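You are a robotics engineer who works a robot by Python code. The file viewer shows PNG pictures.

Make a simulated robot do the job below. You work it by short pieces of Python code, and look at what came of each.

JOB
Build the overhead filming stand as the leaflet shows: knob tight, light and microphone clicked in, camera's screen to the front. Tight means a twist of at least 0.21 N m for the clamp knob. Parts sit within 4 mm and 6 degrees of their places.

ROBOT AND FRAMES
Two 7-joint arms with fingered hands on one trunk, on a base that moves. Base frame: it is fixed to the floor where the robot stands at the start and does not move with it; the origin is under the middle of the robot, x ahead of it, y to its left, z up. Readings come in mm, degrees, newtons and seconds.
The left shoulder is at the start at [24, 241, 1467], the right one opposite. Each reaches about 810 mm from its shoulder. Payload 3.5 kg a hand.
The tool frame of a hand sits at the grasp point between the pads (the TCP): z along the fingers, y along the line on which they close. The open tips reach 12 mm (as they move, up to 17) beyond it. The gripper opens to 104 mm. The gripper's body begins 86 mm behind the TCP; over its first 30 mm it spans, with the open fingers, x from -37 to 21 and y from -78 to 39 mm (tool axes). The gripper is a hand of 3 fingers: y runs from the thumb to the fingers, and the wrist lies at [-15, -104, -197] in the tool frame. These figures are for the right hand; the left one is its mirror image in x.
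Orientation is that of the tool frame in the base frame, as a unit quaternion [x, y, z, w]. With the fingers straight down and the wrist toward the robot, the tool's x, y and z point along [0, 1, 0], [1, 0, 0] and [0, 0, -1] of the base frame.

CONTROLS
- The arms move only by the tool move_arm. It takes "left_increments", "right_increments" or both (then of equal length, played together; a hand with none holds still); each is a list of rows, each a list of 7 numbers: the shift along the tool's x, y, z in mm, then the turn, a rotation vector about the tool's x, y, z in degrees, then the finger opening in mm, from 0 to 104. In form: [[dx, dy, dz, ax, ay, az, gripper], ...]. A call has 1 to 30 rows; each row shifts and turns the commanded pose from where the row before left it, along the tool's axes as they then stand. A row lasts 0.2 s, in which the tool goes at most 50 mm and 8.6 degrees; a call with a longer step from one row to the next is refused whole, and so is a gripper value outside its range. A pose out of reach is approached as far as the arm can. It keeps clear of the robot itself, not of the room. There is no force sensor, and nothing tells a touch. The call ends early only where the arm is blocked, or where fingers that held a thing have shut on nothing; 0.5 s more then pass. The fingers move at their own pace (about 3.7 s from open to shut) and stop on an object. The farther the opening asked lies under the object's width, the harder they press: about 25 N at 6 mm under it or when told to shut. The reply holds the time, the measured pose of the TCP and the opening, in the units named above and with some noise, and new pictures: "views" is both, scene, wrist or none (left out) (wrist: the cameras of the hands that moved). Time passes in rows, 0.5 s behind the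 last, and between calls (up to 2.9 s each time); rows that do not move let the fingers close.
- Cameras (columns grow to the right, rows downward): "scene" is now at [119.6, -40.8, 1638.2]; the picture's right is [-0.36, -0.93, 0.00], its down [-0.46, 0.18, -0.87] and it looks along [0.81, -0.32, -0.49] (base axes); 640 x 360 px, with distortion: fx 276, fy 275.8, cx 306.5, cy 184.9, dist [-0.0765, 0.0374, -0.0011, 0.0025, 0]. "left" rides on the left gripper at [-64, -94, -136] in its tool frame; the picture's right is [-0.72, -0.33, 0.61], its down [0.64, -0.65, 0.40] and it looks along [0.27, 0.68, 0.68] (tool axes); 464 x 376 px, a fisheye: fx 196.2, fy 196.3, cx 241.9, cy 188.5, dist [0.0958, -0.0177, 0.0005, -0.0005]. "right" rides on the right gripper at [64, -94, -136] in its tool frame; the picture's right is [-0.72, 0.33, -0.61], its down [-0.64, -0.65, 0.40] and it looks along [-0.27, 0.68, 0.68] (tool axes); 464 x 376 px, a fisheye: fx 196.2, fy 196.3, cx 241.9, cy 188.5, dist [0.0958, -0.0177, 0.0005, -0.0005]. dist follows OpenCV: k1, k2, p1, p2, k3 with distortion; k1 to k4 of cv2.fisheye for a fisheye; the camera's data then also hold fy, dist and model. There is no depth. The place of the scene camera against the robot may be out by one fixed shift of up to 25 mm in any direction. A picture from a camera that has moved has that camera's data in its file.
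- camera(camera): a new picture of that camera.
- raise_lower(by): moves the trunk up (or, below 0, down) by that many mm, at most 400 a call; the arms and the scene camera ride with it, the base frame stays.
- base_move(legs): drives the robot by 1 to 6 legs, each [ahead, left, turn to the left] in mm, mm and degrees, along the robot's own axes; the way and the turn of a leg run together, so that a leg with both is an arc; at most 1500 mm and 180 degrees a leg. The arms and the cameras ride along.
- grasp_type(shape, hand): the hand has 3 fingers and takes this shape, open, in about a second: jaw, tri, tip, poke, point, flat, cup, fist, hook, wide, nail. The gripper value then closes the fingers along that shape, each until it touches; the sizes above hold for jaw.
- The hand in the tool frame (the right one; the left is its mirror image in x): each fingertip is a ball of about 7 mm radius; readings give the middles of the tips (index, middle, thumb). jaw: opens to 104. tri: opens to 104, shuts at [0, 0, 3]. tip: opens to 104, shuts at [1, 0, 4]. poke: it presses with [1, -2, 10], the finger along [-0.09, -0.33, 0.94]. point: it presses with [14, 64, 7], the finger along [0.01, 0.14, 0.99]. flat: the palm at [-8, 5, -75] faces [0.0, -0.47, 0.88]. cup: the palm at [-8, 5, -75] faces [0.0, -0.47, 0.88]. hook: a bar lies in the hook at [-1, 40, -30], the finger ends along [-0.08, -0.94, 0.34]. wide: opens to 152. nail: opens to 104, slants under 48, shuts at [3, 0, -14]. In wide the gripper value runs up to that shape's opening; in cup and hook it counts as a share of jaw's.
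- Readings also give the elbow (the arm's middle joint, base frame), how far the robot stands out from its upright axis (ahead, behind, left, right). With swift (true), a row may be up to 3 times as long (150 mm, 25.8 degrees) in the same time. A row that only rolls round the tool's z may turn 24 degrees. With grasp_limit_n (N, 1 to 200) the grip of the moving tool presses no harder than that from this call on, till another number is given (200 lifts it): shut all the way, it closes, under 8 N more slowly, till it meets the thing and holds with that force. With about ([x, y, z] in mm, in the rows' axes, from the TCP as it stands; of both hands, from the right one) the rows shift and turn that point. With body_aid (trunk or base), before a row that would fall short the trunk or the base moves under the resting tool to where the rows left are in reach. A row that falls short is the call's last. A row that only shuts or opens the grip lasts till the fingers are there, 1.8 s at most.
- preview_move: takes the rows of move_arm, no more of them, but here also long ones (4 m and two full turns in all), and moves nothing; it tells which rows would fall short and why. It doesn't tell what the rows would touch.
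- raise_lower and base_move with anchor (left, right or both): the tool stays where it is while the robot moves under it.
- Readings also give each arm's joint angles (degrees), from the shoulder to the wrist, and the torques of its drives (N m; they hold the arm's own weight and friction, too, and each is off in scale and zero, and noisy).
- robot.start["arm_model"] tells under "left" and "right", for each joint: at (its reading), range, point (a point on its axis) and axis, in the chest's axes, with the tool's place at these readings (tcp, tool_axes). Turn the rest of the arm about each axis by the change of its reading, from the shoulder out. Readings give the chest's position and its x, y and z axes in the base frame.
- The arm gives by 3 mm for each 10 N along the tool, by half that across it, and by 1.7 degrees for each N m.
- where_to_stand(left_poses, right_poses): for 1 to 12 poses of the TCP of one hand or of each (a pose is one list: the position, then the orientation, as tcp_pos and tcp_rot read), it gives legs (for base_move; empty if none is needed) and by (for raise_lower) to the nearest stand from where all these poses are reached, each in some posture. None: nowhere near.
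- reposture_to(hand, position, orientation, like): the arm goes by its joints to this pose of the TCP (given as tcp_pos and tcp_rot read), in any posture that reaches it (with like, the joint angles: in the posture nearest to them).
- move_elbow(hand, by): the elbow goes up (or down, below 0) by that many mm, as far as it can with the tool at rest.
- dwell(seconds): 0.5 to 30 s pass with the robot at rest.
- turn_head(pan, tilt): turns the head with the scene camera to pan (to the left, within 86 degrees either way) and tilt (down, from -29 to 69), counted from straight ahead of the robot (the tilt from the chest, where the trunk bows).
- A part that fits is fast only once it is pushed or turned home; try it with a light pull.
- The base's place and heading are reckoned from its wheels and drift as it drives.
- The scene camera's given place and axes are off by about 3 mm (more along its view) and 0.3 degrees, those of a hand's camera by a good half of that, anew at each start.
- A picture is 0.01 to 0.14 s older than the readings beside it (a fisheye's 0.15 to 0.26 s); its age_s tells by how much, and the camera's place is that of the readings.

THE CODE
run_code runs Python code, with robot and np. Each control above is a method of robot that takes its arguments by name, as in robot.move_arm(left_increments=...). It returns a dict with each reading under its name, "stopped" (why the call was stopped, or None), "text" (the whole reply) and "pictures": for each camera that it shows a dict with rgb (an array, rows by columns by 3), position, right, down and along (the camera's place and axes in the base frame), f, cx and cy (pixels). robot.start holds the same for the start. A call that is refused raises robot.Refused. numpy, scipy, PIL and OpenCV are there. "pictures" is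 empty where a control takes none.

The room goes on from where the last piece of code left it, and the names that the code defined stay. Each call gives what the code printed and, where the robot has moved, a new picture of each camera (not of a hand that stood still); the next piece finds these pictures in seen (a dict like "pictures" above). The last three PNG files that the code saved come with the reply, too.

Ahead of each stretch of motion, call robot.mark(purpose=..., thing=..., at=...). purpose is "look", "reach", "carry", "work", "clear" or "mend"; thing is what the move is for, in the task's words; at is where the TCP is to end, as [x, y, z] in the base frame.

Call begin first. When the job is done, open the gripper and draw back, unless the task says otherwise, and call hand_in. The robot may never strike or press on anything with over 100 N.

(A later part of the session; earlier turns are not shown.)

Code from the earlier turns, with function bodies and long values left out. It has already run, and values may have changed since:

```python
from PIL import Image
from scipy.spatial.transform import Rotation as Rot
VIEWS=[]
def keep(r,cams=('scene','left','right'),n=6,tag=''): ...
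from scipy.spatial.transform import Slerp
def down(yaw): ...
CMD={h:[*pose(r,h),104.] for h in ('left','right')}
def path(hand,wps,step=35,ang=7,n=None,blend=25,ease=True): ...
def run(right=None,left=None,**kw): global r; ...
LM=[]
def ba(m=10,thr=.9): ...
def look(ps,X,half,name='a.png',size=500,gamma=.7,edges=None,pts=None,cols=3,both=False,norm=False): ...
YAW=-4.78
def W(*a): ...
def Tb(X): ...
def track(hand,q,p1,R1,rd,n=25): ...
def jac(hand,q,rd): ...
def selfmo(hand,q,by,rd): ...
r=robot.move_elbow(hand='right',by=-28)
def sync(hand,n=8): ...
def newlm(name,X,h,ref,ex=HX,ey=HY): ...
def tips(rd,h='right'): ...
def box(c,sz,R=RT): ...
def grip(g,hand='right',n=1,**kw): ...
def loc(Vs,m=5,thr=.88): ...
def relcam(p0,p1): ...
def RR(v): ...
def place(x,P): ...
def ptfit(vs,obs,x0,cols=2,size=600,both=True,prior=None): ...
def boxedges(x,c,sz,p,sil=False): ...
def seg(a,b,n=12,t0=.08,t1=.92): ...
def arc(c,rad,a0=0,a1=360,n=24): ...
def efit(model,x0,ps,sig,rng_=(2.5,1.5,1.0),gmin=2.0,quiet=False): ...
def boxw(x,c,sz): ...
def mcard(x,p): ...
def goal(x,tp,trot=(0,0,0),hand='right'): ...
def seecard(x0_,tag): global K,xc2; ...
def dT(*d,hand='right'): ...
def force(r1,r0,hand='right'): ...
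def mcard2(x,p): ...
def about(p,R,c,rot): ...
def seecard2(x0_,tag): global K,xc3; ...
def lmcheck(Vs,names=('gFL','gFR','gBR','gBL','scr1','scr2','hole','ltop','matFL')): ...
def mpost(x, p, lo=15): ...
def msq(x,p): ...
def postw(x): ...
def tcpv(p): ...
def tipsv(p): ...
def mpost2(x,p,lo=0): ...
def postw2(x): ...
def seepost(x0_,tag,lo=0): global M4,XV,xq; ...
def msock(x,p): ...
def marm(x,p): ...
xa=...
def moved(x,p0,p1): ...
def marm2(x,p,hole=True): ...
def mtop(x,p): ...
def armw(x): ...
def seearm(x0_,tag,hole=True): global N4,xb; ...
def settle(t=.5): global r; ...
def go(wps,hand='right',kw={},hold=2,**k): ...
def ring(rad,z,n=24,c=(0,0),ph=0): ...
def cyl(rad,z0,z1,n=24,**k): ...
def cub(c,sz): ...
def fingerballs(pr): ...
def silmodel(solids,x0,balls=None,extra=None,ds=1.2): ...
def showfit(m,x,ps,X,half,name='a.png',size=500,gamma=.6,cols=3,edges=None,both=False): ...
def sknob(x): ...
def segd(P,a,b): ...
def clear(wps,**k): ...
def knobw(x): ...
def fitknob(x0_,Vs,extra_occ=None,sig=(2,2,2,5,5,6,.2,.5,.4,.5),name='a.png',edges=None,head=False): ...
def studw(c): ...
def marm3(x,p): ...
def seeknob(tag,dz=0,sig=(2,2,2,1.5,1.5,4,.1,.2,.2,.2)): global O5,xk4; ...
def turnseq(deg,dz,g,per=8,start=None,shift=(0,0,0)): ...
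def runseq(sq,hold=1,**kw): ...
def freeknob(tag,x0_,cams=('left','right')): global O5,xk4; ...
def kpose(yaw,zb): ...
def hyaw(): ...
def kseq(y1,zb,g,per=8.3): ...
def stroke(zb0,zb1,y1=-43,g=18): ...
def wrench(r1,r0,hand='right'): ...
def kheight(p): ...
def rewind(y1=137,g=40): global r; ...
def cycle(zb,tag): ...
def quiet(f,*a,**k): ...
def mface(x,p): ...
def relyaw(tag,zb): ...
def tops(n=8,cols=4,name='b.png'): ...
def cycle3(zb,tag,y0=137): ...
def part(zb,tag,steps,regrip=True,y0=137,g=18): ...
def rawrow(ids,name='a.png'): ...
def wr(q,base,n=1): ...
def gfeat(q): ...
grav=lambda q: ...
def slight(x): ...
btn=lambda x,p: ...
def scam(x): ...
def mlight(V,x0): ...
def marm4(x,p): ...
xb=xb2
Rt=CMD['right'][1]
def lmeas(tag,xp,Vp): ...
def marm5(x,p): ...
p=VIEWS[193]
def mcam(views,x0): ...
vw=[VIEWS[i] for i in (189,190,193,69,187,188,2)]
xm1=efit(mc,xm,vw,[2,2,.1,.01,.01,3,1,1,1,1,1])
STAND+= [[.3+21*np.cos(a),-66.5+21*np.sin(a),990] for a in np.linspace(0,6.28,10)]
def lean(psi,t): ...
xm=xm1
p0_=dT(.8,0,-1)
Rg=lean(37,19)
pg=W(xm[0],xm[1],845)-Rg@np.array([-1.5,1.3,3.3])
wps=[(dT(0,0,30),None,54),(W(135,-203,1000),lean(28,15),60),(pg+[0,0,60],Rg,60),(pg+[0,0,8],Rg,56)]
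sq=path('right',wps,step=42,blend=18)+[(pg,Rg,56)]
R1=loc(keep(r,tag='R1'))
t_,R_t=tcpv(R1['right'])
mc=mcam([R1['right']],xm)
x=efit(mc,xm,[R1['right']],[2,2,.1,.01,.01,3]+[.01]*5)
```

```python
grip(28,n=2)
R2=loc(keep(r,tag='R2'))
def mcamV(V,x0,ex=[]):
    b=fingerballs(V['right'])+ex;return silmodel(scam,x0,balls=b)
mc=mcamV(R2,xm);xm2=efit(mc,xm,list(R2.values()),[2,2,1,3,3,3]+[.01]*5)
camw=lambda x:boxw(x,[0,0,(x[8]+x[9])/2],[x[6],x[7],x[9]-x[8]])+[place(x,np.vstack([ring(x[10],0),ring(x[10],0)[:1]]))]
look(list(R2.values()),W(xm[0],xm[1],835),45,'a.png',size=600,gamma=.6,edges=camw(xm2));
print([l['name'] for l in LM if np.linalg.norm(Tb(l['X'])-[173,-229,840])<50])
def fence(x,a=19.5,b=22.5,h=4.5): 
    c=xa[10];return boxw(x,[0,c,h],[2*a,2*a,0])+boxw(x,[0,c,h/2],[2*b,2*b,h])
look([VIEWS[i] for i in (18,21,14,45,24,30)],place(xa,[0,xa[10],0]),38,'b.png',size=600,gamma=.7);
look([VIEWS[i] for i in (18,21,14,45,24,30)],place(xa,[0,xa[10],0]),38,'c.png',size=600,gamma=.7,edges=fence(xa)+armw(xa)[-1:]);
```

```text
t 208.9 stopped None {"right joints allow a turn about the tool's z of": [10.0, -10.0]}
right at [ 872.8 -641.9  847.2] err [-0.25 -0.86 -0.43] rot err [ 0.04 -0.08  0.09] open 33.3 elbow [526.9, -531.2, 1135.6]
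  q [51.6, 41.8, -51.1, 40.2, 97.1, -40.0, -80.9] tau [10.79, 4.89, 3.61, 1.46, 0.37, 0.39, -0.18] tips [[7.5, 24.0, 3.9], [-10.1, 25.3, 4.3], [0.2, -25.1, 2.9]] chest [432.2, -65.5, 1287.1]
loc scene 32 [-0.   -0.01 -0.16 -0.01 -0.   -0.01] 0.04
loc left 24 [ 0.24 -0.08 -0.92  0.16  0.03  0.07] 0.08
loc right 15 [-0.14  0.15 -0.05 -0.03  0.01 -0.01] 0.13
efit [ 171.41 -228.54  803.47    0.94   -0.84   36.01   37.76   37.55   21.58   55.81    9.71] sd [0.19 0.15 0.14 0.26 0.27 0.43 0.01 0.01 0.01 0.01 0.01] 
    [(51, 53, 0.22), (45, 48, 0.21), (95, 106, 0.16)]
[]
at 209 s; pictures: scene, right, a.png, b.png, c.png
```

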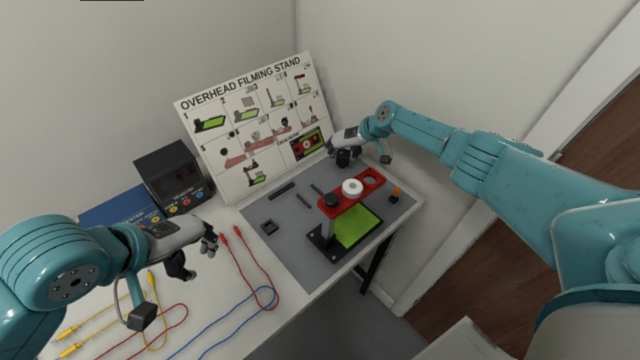

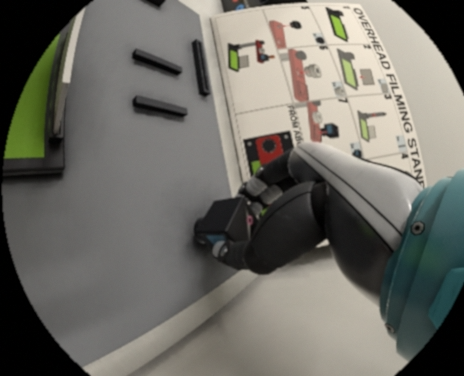

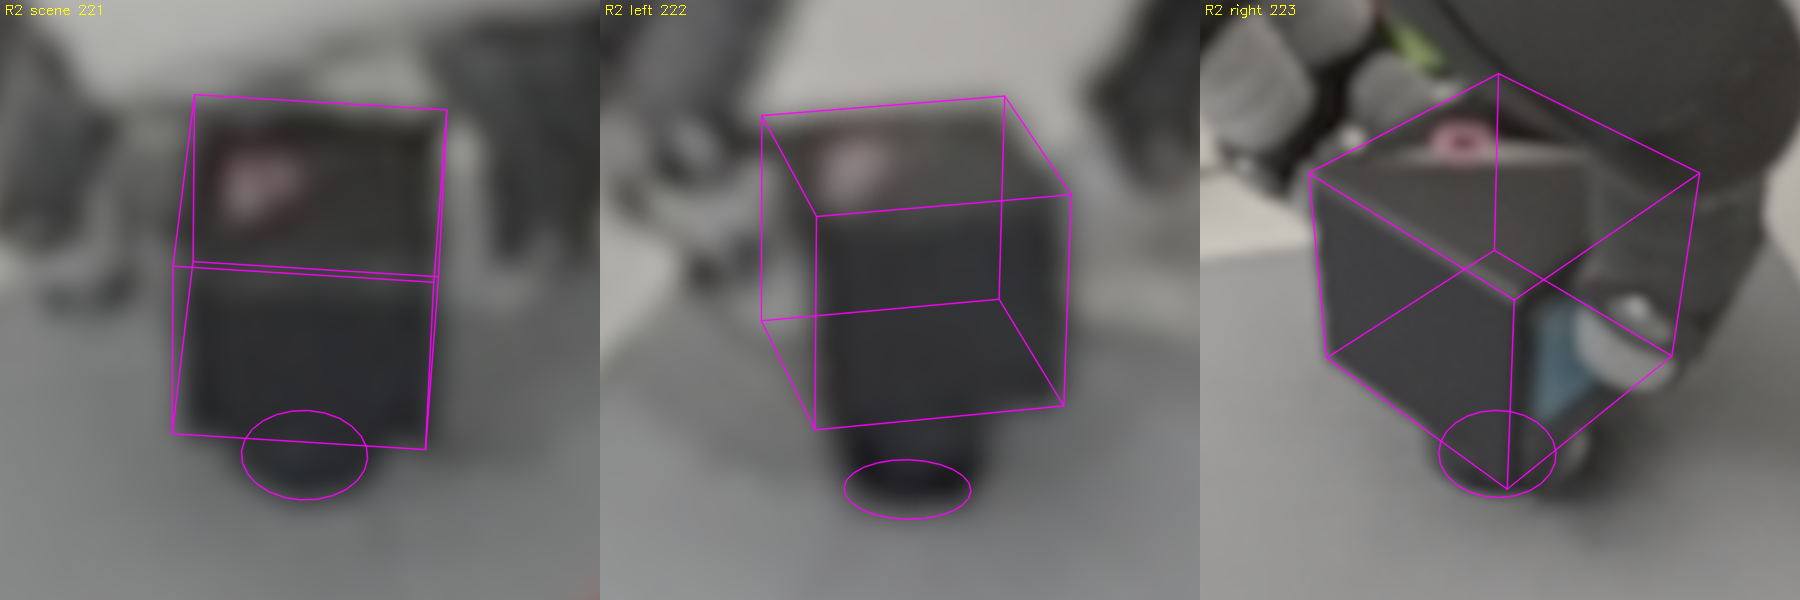

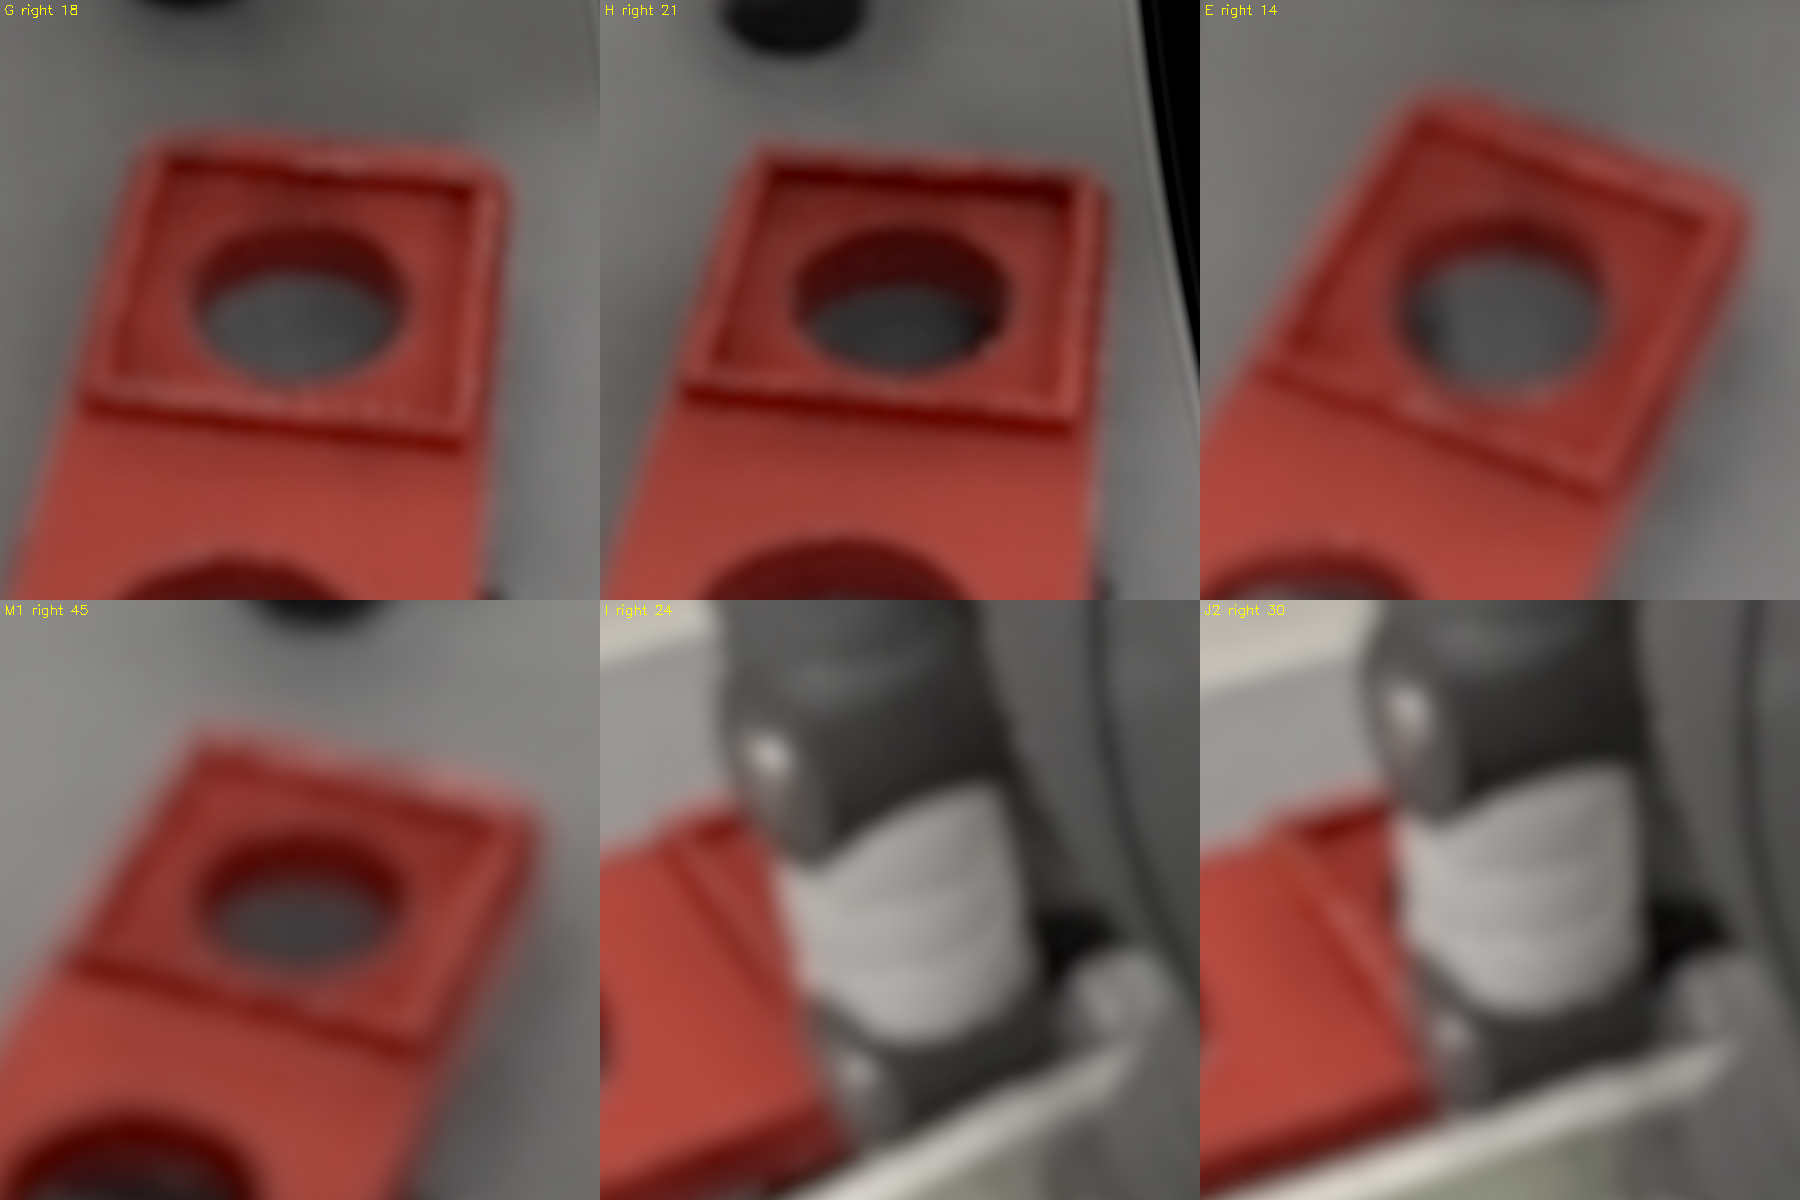

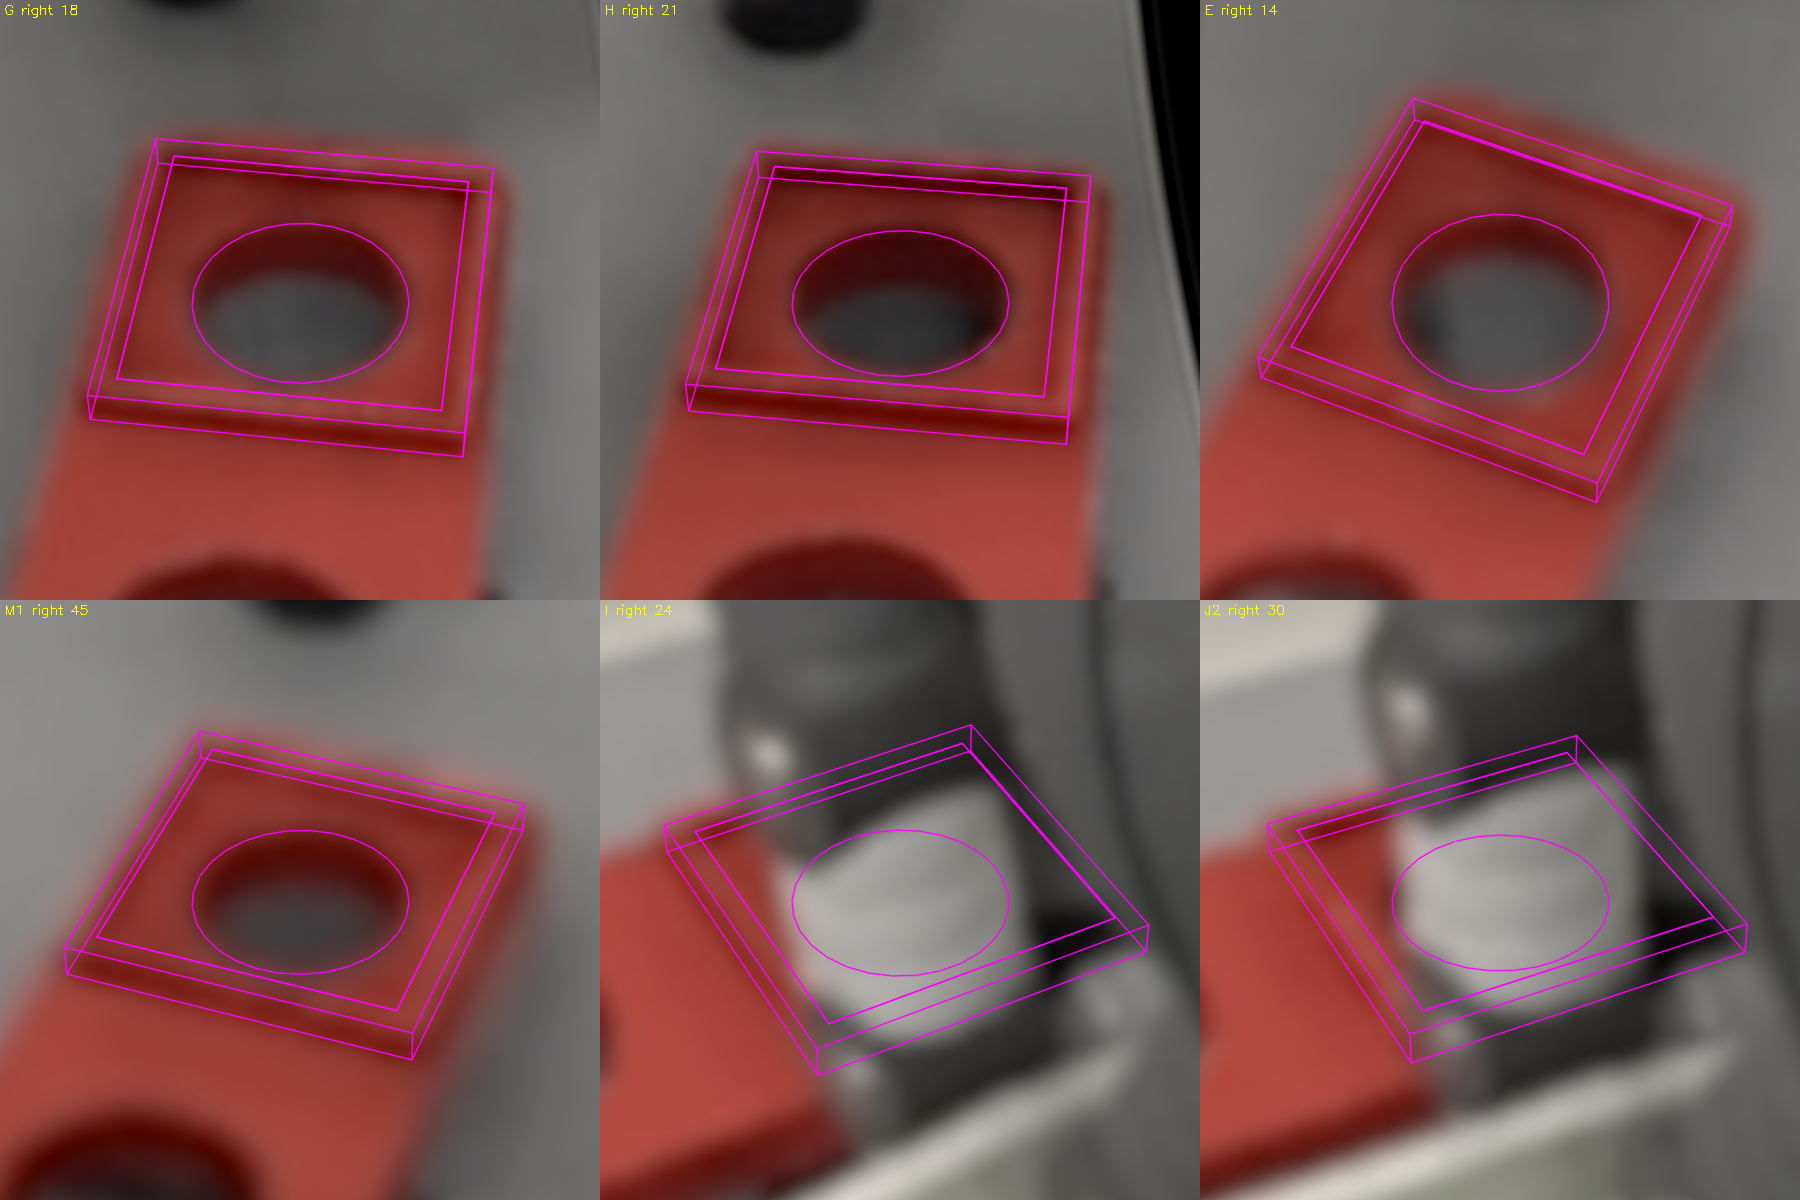

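```python
def marm6(x,p):
    w=26.15;c=xa[10]
    if p['cam']=='scene': return np.vstack([seg([w,10,0],[w,-45,0],14),seg([-w,10,0],[-w,-85,0],24),seg([w,-95,0],[w,-125,0],8),arc([0,c,0],xa[11]/2,n=30)])
    return np.vstack([seg([-w,8,-10],[-w,-125,-10],24),seg([w,10,0],[w,-5,0],4)])
xb3=efit(marm6,xb,[R1['scene'],R2['scene'],R2['left']],[1,1,.3,.5,.5,3])
pocket=Tb(place(xb3,[0,xa[10],0]));print(pocket)
sync('right')
pt,Rt=goal(xm2,pocket+[0,0,3],[0,0,xb3[5]])
robot.mark(purpose='carry',thing='camera',at=(pt-[0,0,24.5]).round(1).tolist())
Rmid=Slerp([0,1],Rot.from_matrix([CMD['right'][1],Rt]))(.7).as_matrix()
wps=[(dT(-3,0,35),None,28),(W(75,-172,Tb(pt)[2]+20),Rmid,28),(pt+[0,0,22],Rt,28),(pt+[0,0,4],Rt,28)]
clear(wps,step=35,blend=20)
sq=path('right',wps,step=35,blend=20)+[(pt,Rt,28)]
print(np.array([Tb(p)-[0,0,44] for p,R,g in sq]).round())
```

```text
efit [  2.51  -8.43 973.56   0.51   1.26  -2.84] sd [0.18 0.53 0.28 0.35 0.3  0.22] 
    [(56, 76, 0.12), (58, 76, 0.13), (21, 28, 0.23)]
[  -3.15 -122.03  972.61]
sync right [-0.06 -0.55  0.16] [-0.04 -0.05  0.17] rms 0.56
0 [ 169. -229.  865.] [ 52.  45. -52.  45.  95. -41. -76.] e0.0 stand [ 88.  83.  74.  36. 140. 121.] left 388 wall 43
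2 [ 144. -214.  923.] [ 51.  59. -57.  74.  78. -39. -40.] e0.0 stand [115. 105.  67.  45. 126.  98.] left 358 wall 72
4 [ 111. -194.  979.] [ 50.  68. -55.  95.  60. -46.  -8.] e0.0 stand [154. 144.  74.  95.  98.  67.] left 324 wall 88
6 [  77. -173. 1033.] [ 51.  74. -52. 111.  52. -59.  13.] e0.0 stand [203. 193. 105. 143.  80.  59.] left 297 wall 79
8 [  24. -139. 1041.] [ 49.  79. -52. 127.  44. -69.  33.] e0.0 stand [212. 202. 101. 158.  51.  50.] left 265 wall 74
10 [  -3. -121. 1024.] [ 45.  80. -54. 134.  37. -74.  44.] e0.0 stand [201. 191.  81. 151.  30.  33.] left 249 wall 74
[[ 169. -229.  821.]
 [ 160. -224.  852.]
 [ 144. -214.  879.]
 [ 127. -204.  907.]
 [ 111. -194.  935.]
 [  95. -184.  963.]
 [  77. -173.  989.]
 [  52. -157.  997.]
 [  24. -139.  997.]
 [  -2. -122.  995.]
 [  -3. -121.  980.]
 [  -3. -121.  976.]]
at 209 s; pictures: scene
```

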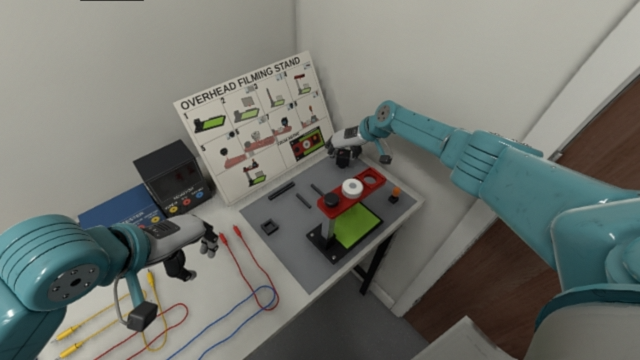

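```python
runseq(sq,2)
R3=loc(keep(r,tag='R3'))
x0=moved(xm2,R2['right'],R3['right']);print(x0[:6])
lb=[(W(.3+a,-66.5+b,982),9) for a in(-13,0,13) for b in(-13,0,13)]
mc=mcamV(R3,x0,lb);xm3=efit(mc,x0,list(R3.values()),[2,2,2,3,3,3,.3,.3,.5,.5,2])
xb4=efit(marm6,xb3,[R3['left']],[.5,.5,.3,.3,.3,1])
look(list(R3.values()),W(pocket+[0,0,25]),50,'a.png',size=600,gamma=.6,edges=camw(xm3)+fence(xb3)+armw(xb3)[-1:],both=True,cols=2);
```

```text
t 211.8 stopped None {"right joints allow a turn about the tool's z of": [50.0, -220.0]}
right at [ 709.8 -519.3 1018.7] err [ 0.8   0.54 -1.23] rot err [ 0.12  0.34 -0.11] open 32.7 elbow [381.2, -603.9, 1241.2]
  q [48.9, 79.8, -58.8, 133.5, 36.7, -72.8, 44.9] tau [5.52, 5.27, 5.5, 0.5, -1.03, 0.23, -0.21] tips [[6.0, 24.4, 3.7], [-11.4, 24.7, 3.7], [1.3, -25.2, 2.7]] chest [432.3, -65.5, 1287.5]
  T [  -2.47 -120.42 1018.7 ] errT [ 0.75  0.61 -1.23]
loc scene 32 [ 0.04  0.04 -0.13  0.   -0.   -0.  ] 0.04
loc left 22 [ 0.44 -0.17 -1.05  0.17  0.02  0.07] 0.09
loc right 26 [ 0.05  0.95 -1.33 -0.08  0.02  0.01] 0.07
[  -2.68 -122.58  976.46   -0.03    0.59   -2.89]
efit [  -1.61 -124.32  975.04   -0.52    0.17   -2.02   38.33   37.62   20.8    55.24   11.22] sd [0.22 0.27 0.35 0.37 0.34 0.42 0.18 0.27 0.29 0.29 0.15] 
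    [(42, 45, 0.21), (53, 65, 0.33), (96, 102, 0.18)]
efit [  2.24  -8.43 973.53   0.47   1.27  -0.96] sd [0.21 0.5  0.29 0.3  0.3  0.2 ] 
    [(28, 28, 0.17)]
at 212 s; pictures: scene, right, a.png
```

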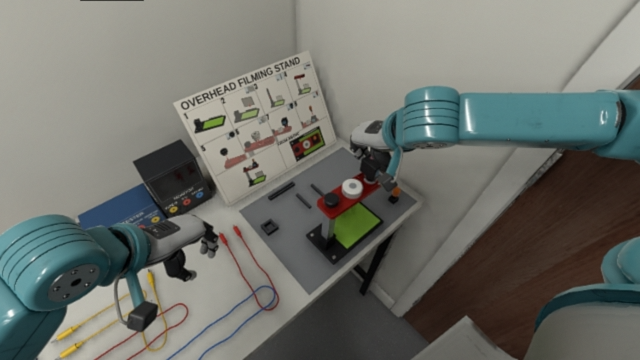

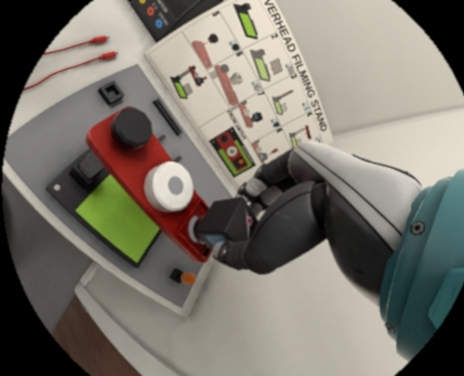

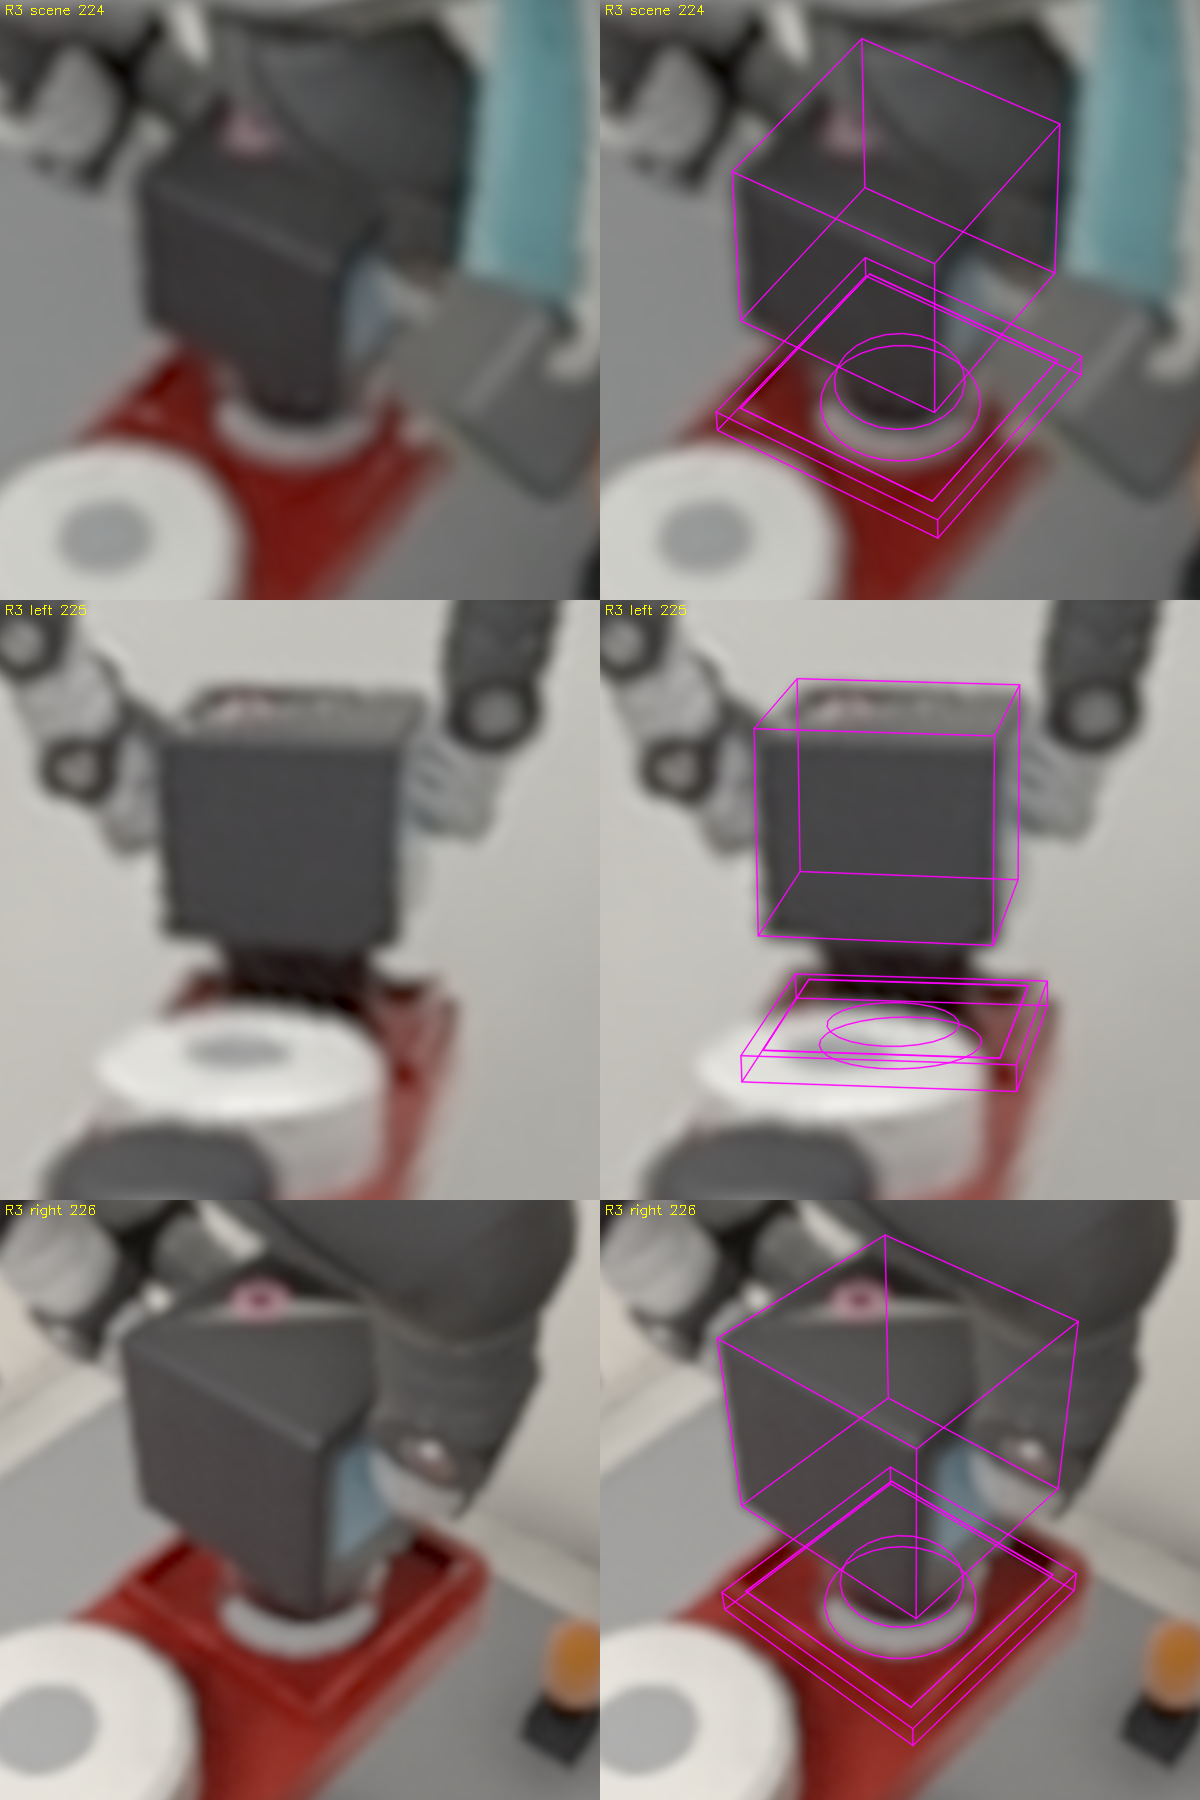

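```python
def mcam2(x,p):
    a,b,z0,z1=x[6]/2,x[7]/2,x[8],x[9]
    if p['cam']=='left': return np.vstack([seg([a,b,z0+2],[a,b,z0+13],6),seg([-a,b,z0+2],[-a,b,z1-3],12),seg([a-4,-b,z1],[-a+3,-b,z1],12),seg([a-3,b,z1-.5],[-a+3,b,z1-.5],12)]+([seg([a-1,b,z0],[a-7,b,z0],4)] if LOW else []))
    if p['cam']=='scene': return np.vstack([seg([a,b,z0+3],[a,b,z1-4],10),seg([a-1,b,z0],[a-11,b,z0],6)])
    return np.vstack([seg([a,b,z0+2],[a,b,z1-3],16),seg([a-1,b,z0],[a-17,b,z0],14),seg([a,b-2,z1],[a,b-8,z1],4),seg([-a,-b+2,z0],[-a,-b+14,z0],6)])
LOW=True
xm3b=efit(mcam2,xm3,list(R3.values()),[2,1,1,3,3,3,.3,.3,.3,.3,.01])
def marm7(x,p):
    w=26.15;c=xa[10]
    if p['cam']=='scene': return marm6(x,p)
    if p['cam']=='left': return np.vstack([seg([-w,8,0],[-w,-125,0],24),seg([w,10,0],[w,-5,0],4)])
    return np.vstack([seg([w,-18,0],[w,-35,0],8),seg([w,-85,0],[w,-100,0],8),seg([-w,8,0],[-w,-85,0],30),seg([-w,8,-10],[-w,-128,-10],40)]+([arc([0,c,0],xa[11]/2,60,200,20)] if LOW else []))
xb4=efit(marm7,xb3,[R2['scene'],R3['right'],R3['left']],[1,1,.3,.5,.5,3]);print(Tb(place(xb4,[0,xa[10],0])))
showfit(mcam2,xm3b,list(R3.values()),W(pocket+[0,0,25]),45,'a.png',size=600,gamma=.6);
showfit(marm7,xb4,[R2['scene'],R3['right'],R3['left']],W(pocket+[0,25,0]),55,'b.png',size=600,gamma=.6,edges=fence(xb4));
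mc=mcamV(R2,xm);xx=xm2.copy();xx[6:]=xm3b[6:];xx[2]=802.6;xx[:2]=172.3,-229
xx=efit(mcam2,xx,[R2['right']],[2,2,.1,3,3,3]+[.01]*5);print(moved(xx,R2['right'],R3['right'])[:6])
```

```text
efit [  -1.97 -124.29  974.58   -1.15   -0.35   -1.79   38.84   37.56   20.98   55.02   11.22] sd [0.37 0.32 0.27 0.37 0.54 0.54 0.19 0.3  0.25 0.24 0.01] 
    [(16, 16, 0.04), (44, 46, 0.08), (33, 40, 0.15)]
efit [  3.18  -8.24 973.65   0.31   0.34  -2.54] sd [0.14 0.29 0.27 0.26 0.23 0.13] 
    [(62, 76, 0.4), (101, 106, 0.1), (17, 28, 0.47)]
[  -1.85 -121.88  973.04]
efit [ 172.17 -228.97  802.61    0.98    0.56   35.07   38.85   37.56   20.98   55.02   11.22] sd [0.57 0.34 0.1  0.55 1.08 0.95 0.01 0.01 0.01 0.01 0.01] 
    [(34, 40, 0.05)]
[  -2.38 -123.39  975.59    0.45    1.86   -3.85]
at 212 s; pictures: a.png, b.png
```

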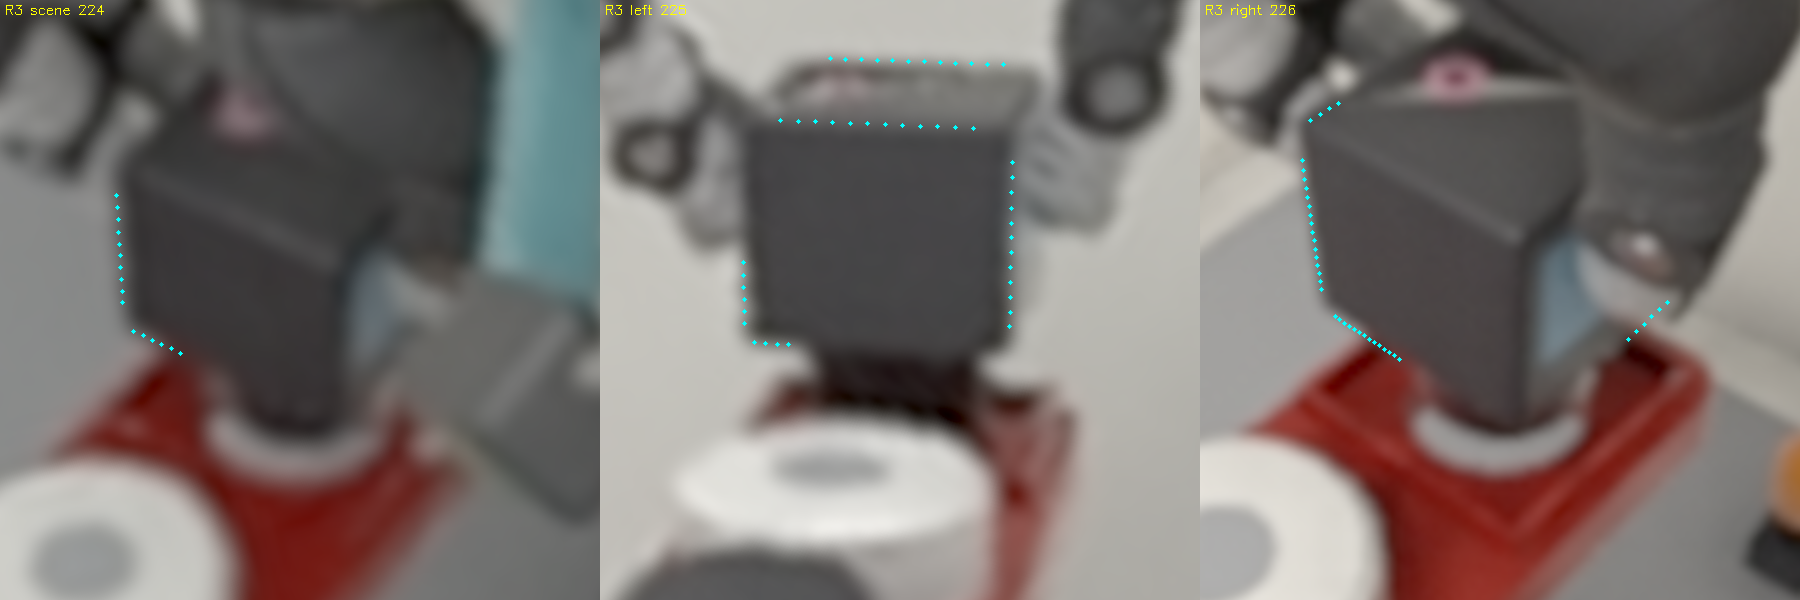

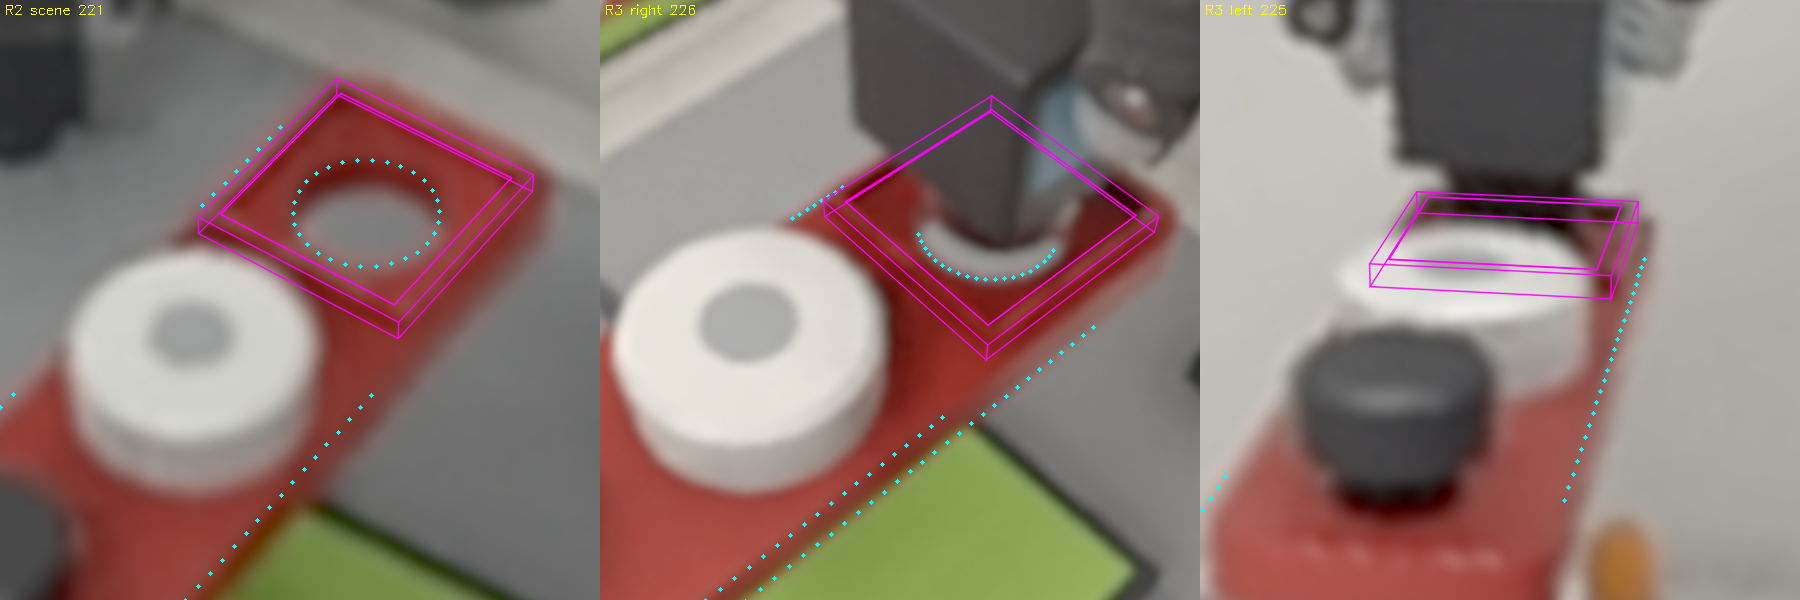

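```python
p0_=dT(-.2,1.9,0);Rt=CMD['right'][1];rfree=r
runseq([(p0_-[0,0,d],Rt,28) for d in (1,4,8,12,15,16.5)],2)
R4=loc(keep(r,tag='R4'))
x0=moved(xm3b,R3['right'],R4['right']);print(x0[:6]);LOW=False
xm4=efit(mcam2,x0,list(R4.values()),[1,.7,.7,3,3,3]+[.01]*5)
xb5=efit(marm7,xb4,[R4['right'],R4['left']],[1,.3,.3,.3,.3,3]);print(Tb(place(xb5,[0,xa[10],0])),Tb(place(xm4,[0,0,xm4[8]])),force(r,rfree))
look(list(R4.values()),W(pocket+[0,0,15]),42,'a.png',size=650,gamma=.6,edges=camw(xm4)[:-1]+fence(xb5,20,23),both=True,cols=2);
```

```text
t 213.5 stopped None {"right joints allow a turn about the tool's z of": [50.0, -220.0]}
right at [ 709.9 -518.1 1003.1] err [ 0.94 -0.17 -0.33] rot err [ 0.14  0.35 -0.03] open 32.7 elbow [378.4, -600.9, 1236.9]
  q [46.9, 78.8, -59.9, 132.7, 33.6, -71.7, 46.3] tau [5.04, 5.82, 5.86, 1.24, -1.08, 0.16, -0.11] tips [[6.0, 24.4, 3.7], [-11.4, 24.7, 3.7], [1.3, -25.2, 2.7]] chest [432.2, -65.4, 1287.5]
  T [  -2.47 -119.22 1003.1 ] errT [ 0.95 -0.09 -0.33]
loc scene 32 [ 0.02  0.04 -0.12 -0.   -0.01 -0.  ] 0.04
loc left 24 [ 0.32 -0.11 -0.87  0.16  0.02  0.08] 0.09
loc right 25 [ 0.48  0.71 -0.96 -0.01  0.07 -0.04] 0.06
[  -2.3  -122.03  957.76   -1.13   -0.43   -1.69]
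efit [  -2.29 -121.86  958.4    -1.     -0.45   -2.54   38.84   37.56   20.98   55.02   11.22] sd [0.33 0.25 0.16 0.34 0.52 0.55 0.01 0.01 0.01 0.01 0.01] 
    [(16, 16, 0.08), (42, 42, 0.05), (36, 40, 0.1)]
efit [  2.79  -8.24 973.73   0.13   0.43  -2.58] sd [0.15 0.3  0.25 0.23 0.19 0.13] 
    [(84, 86, 0.1), (18, 28, 0.18)]
[  -2.34 -121.88  973.49] [  -2.44 -121.49  979.38] [ 3.03 -0.61 -2.4 ]
at 214 s; pictures: scene, right, a.png
```

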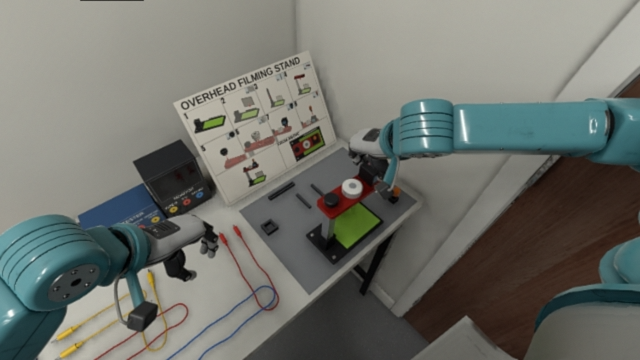

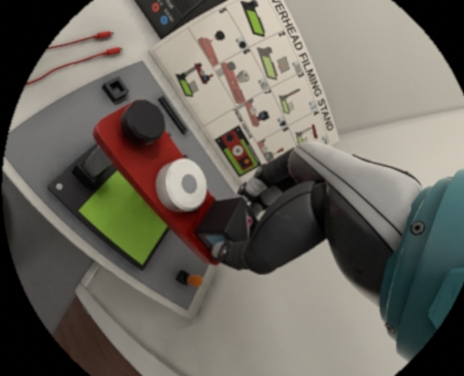

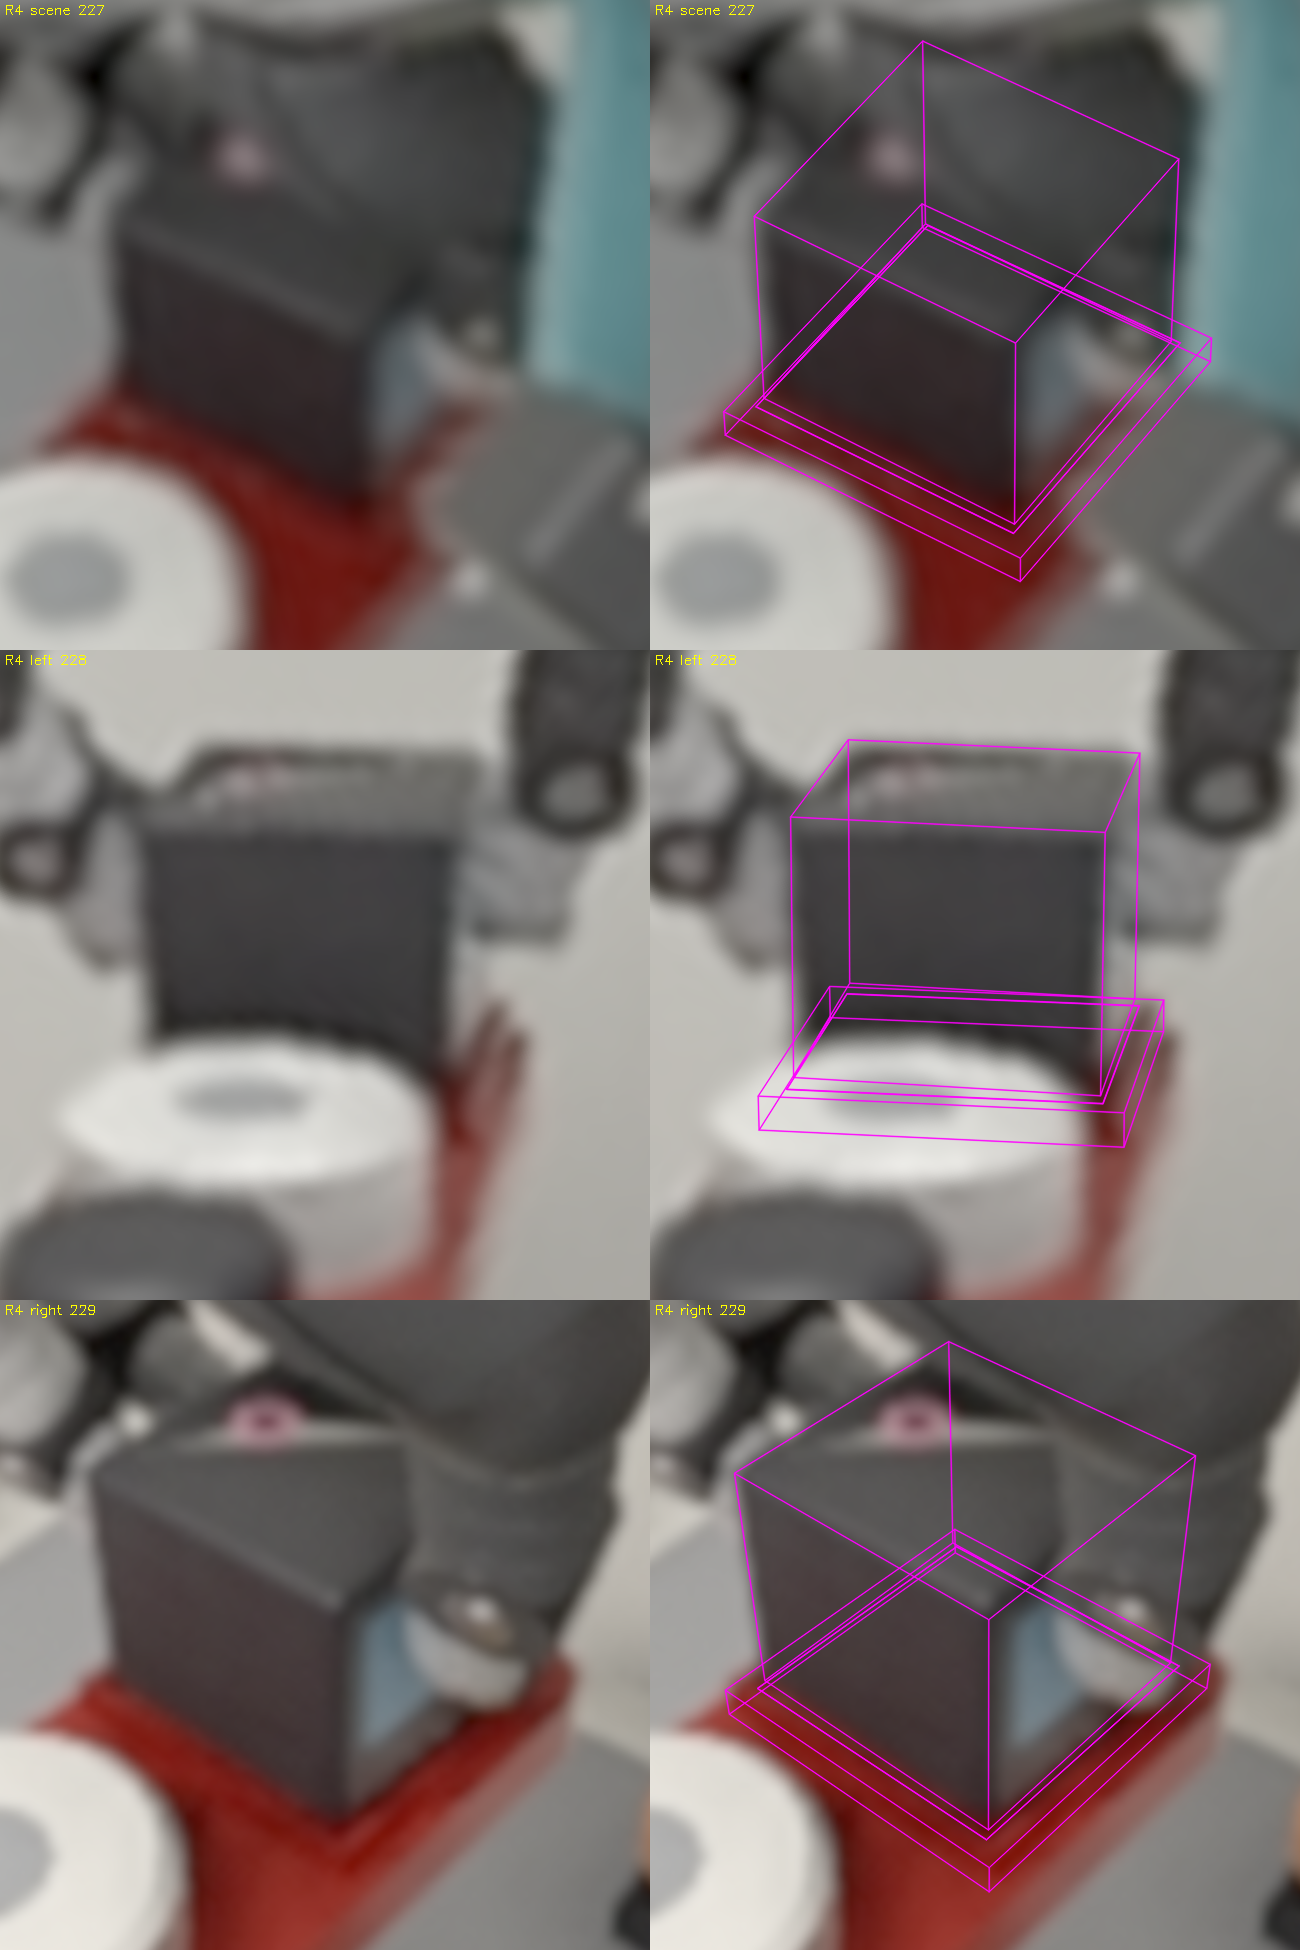

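```python
p0_=dT(0,-.3,0);rfree=r
runseq([(p0_-[0,0,d],Rt,28) for d in (2,4,6,7.5)],2)
R5=loc(keep(r,tag='R5'))
x0=moved(xm4,R4['right'],R5['right']);print(x0[:6],Tb(place(x0,[0,0,x0[8]])),force(r,rfree))
xb6=efit(marm7,xb5,[R5['right'],R5['left']],[1,.3,.3,.5,.3,3]);print(Tb(place(xb6,[0,xa[10],0])))
look(list(R5.values()),W(pocket+[0,0,15]),42,'a.png',size=650,gamma=.6,edges=camw(x0)[:-1]+fence(xb6,20,23),both=True,cols=2);xm5=x0
```

```text
t 214.8 stopped None {"right joints allow a turn about the tool's z of": [50.0, -230.0]}
right at [ 710.1 -518.5  997.4] err [ 1.17 -0.27  1.47] rot err [-0.14 -0.05 -0.04] open 32.9 elbow [381.7, -602.4, 1232.5]
  q [46.1, 78.6, -60.4, 132.3, 32.0, -70.9, 46.9] tau [3.93, 5.16, 4.08, 1.1, -0.21, 0.3, -0.11] tips [[6.0, 24.4, 3.7], [-11.4, 24.7, 3.7], [0.5, -25.5, 3.2]] chest [432.9, -65.9, 1287.4]
  T [  -2.24 -119.6   997.4 ] errT [ 1.19 -0.17  1.47]
loc scene 32 [ 0.03  0.01 -0.13 -0.   -0.01 -0.01] 0.05
loc left 24 [ 0.31 -0.19 -0.74  0.16  0.02  0.08] 0.09
loc right 25 [ 0.4  -0.04 -0.36 -0.07 -0.    0.04] 0.09
[  -2.33 -122.79  952.16   -1.05   -0.73   -2.56] [  -2.58 -122.4   973.14] [ 0.09 -0.77  4.04]
efit [  2.4   -8.24 973.68   0.12   0.69  -2.53] sd [0.16 0.3  0.26 0.3  0.19 0.16] 
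    [(74, 86, 0.1), (23, 28, 0.21)]
[  -2.62 -121.88  973.47]
at 215 s; pictures: scene, right, a.png
```

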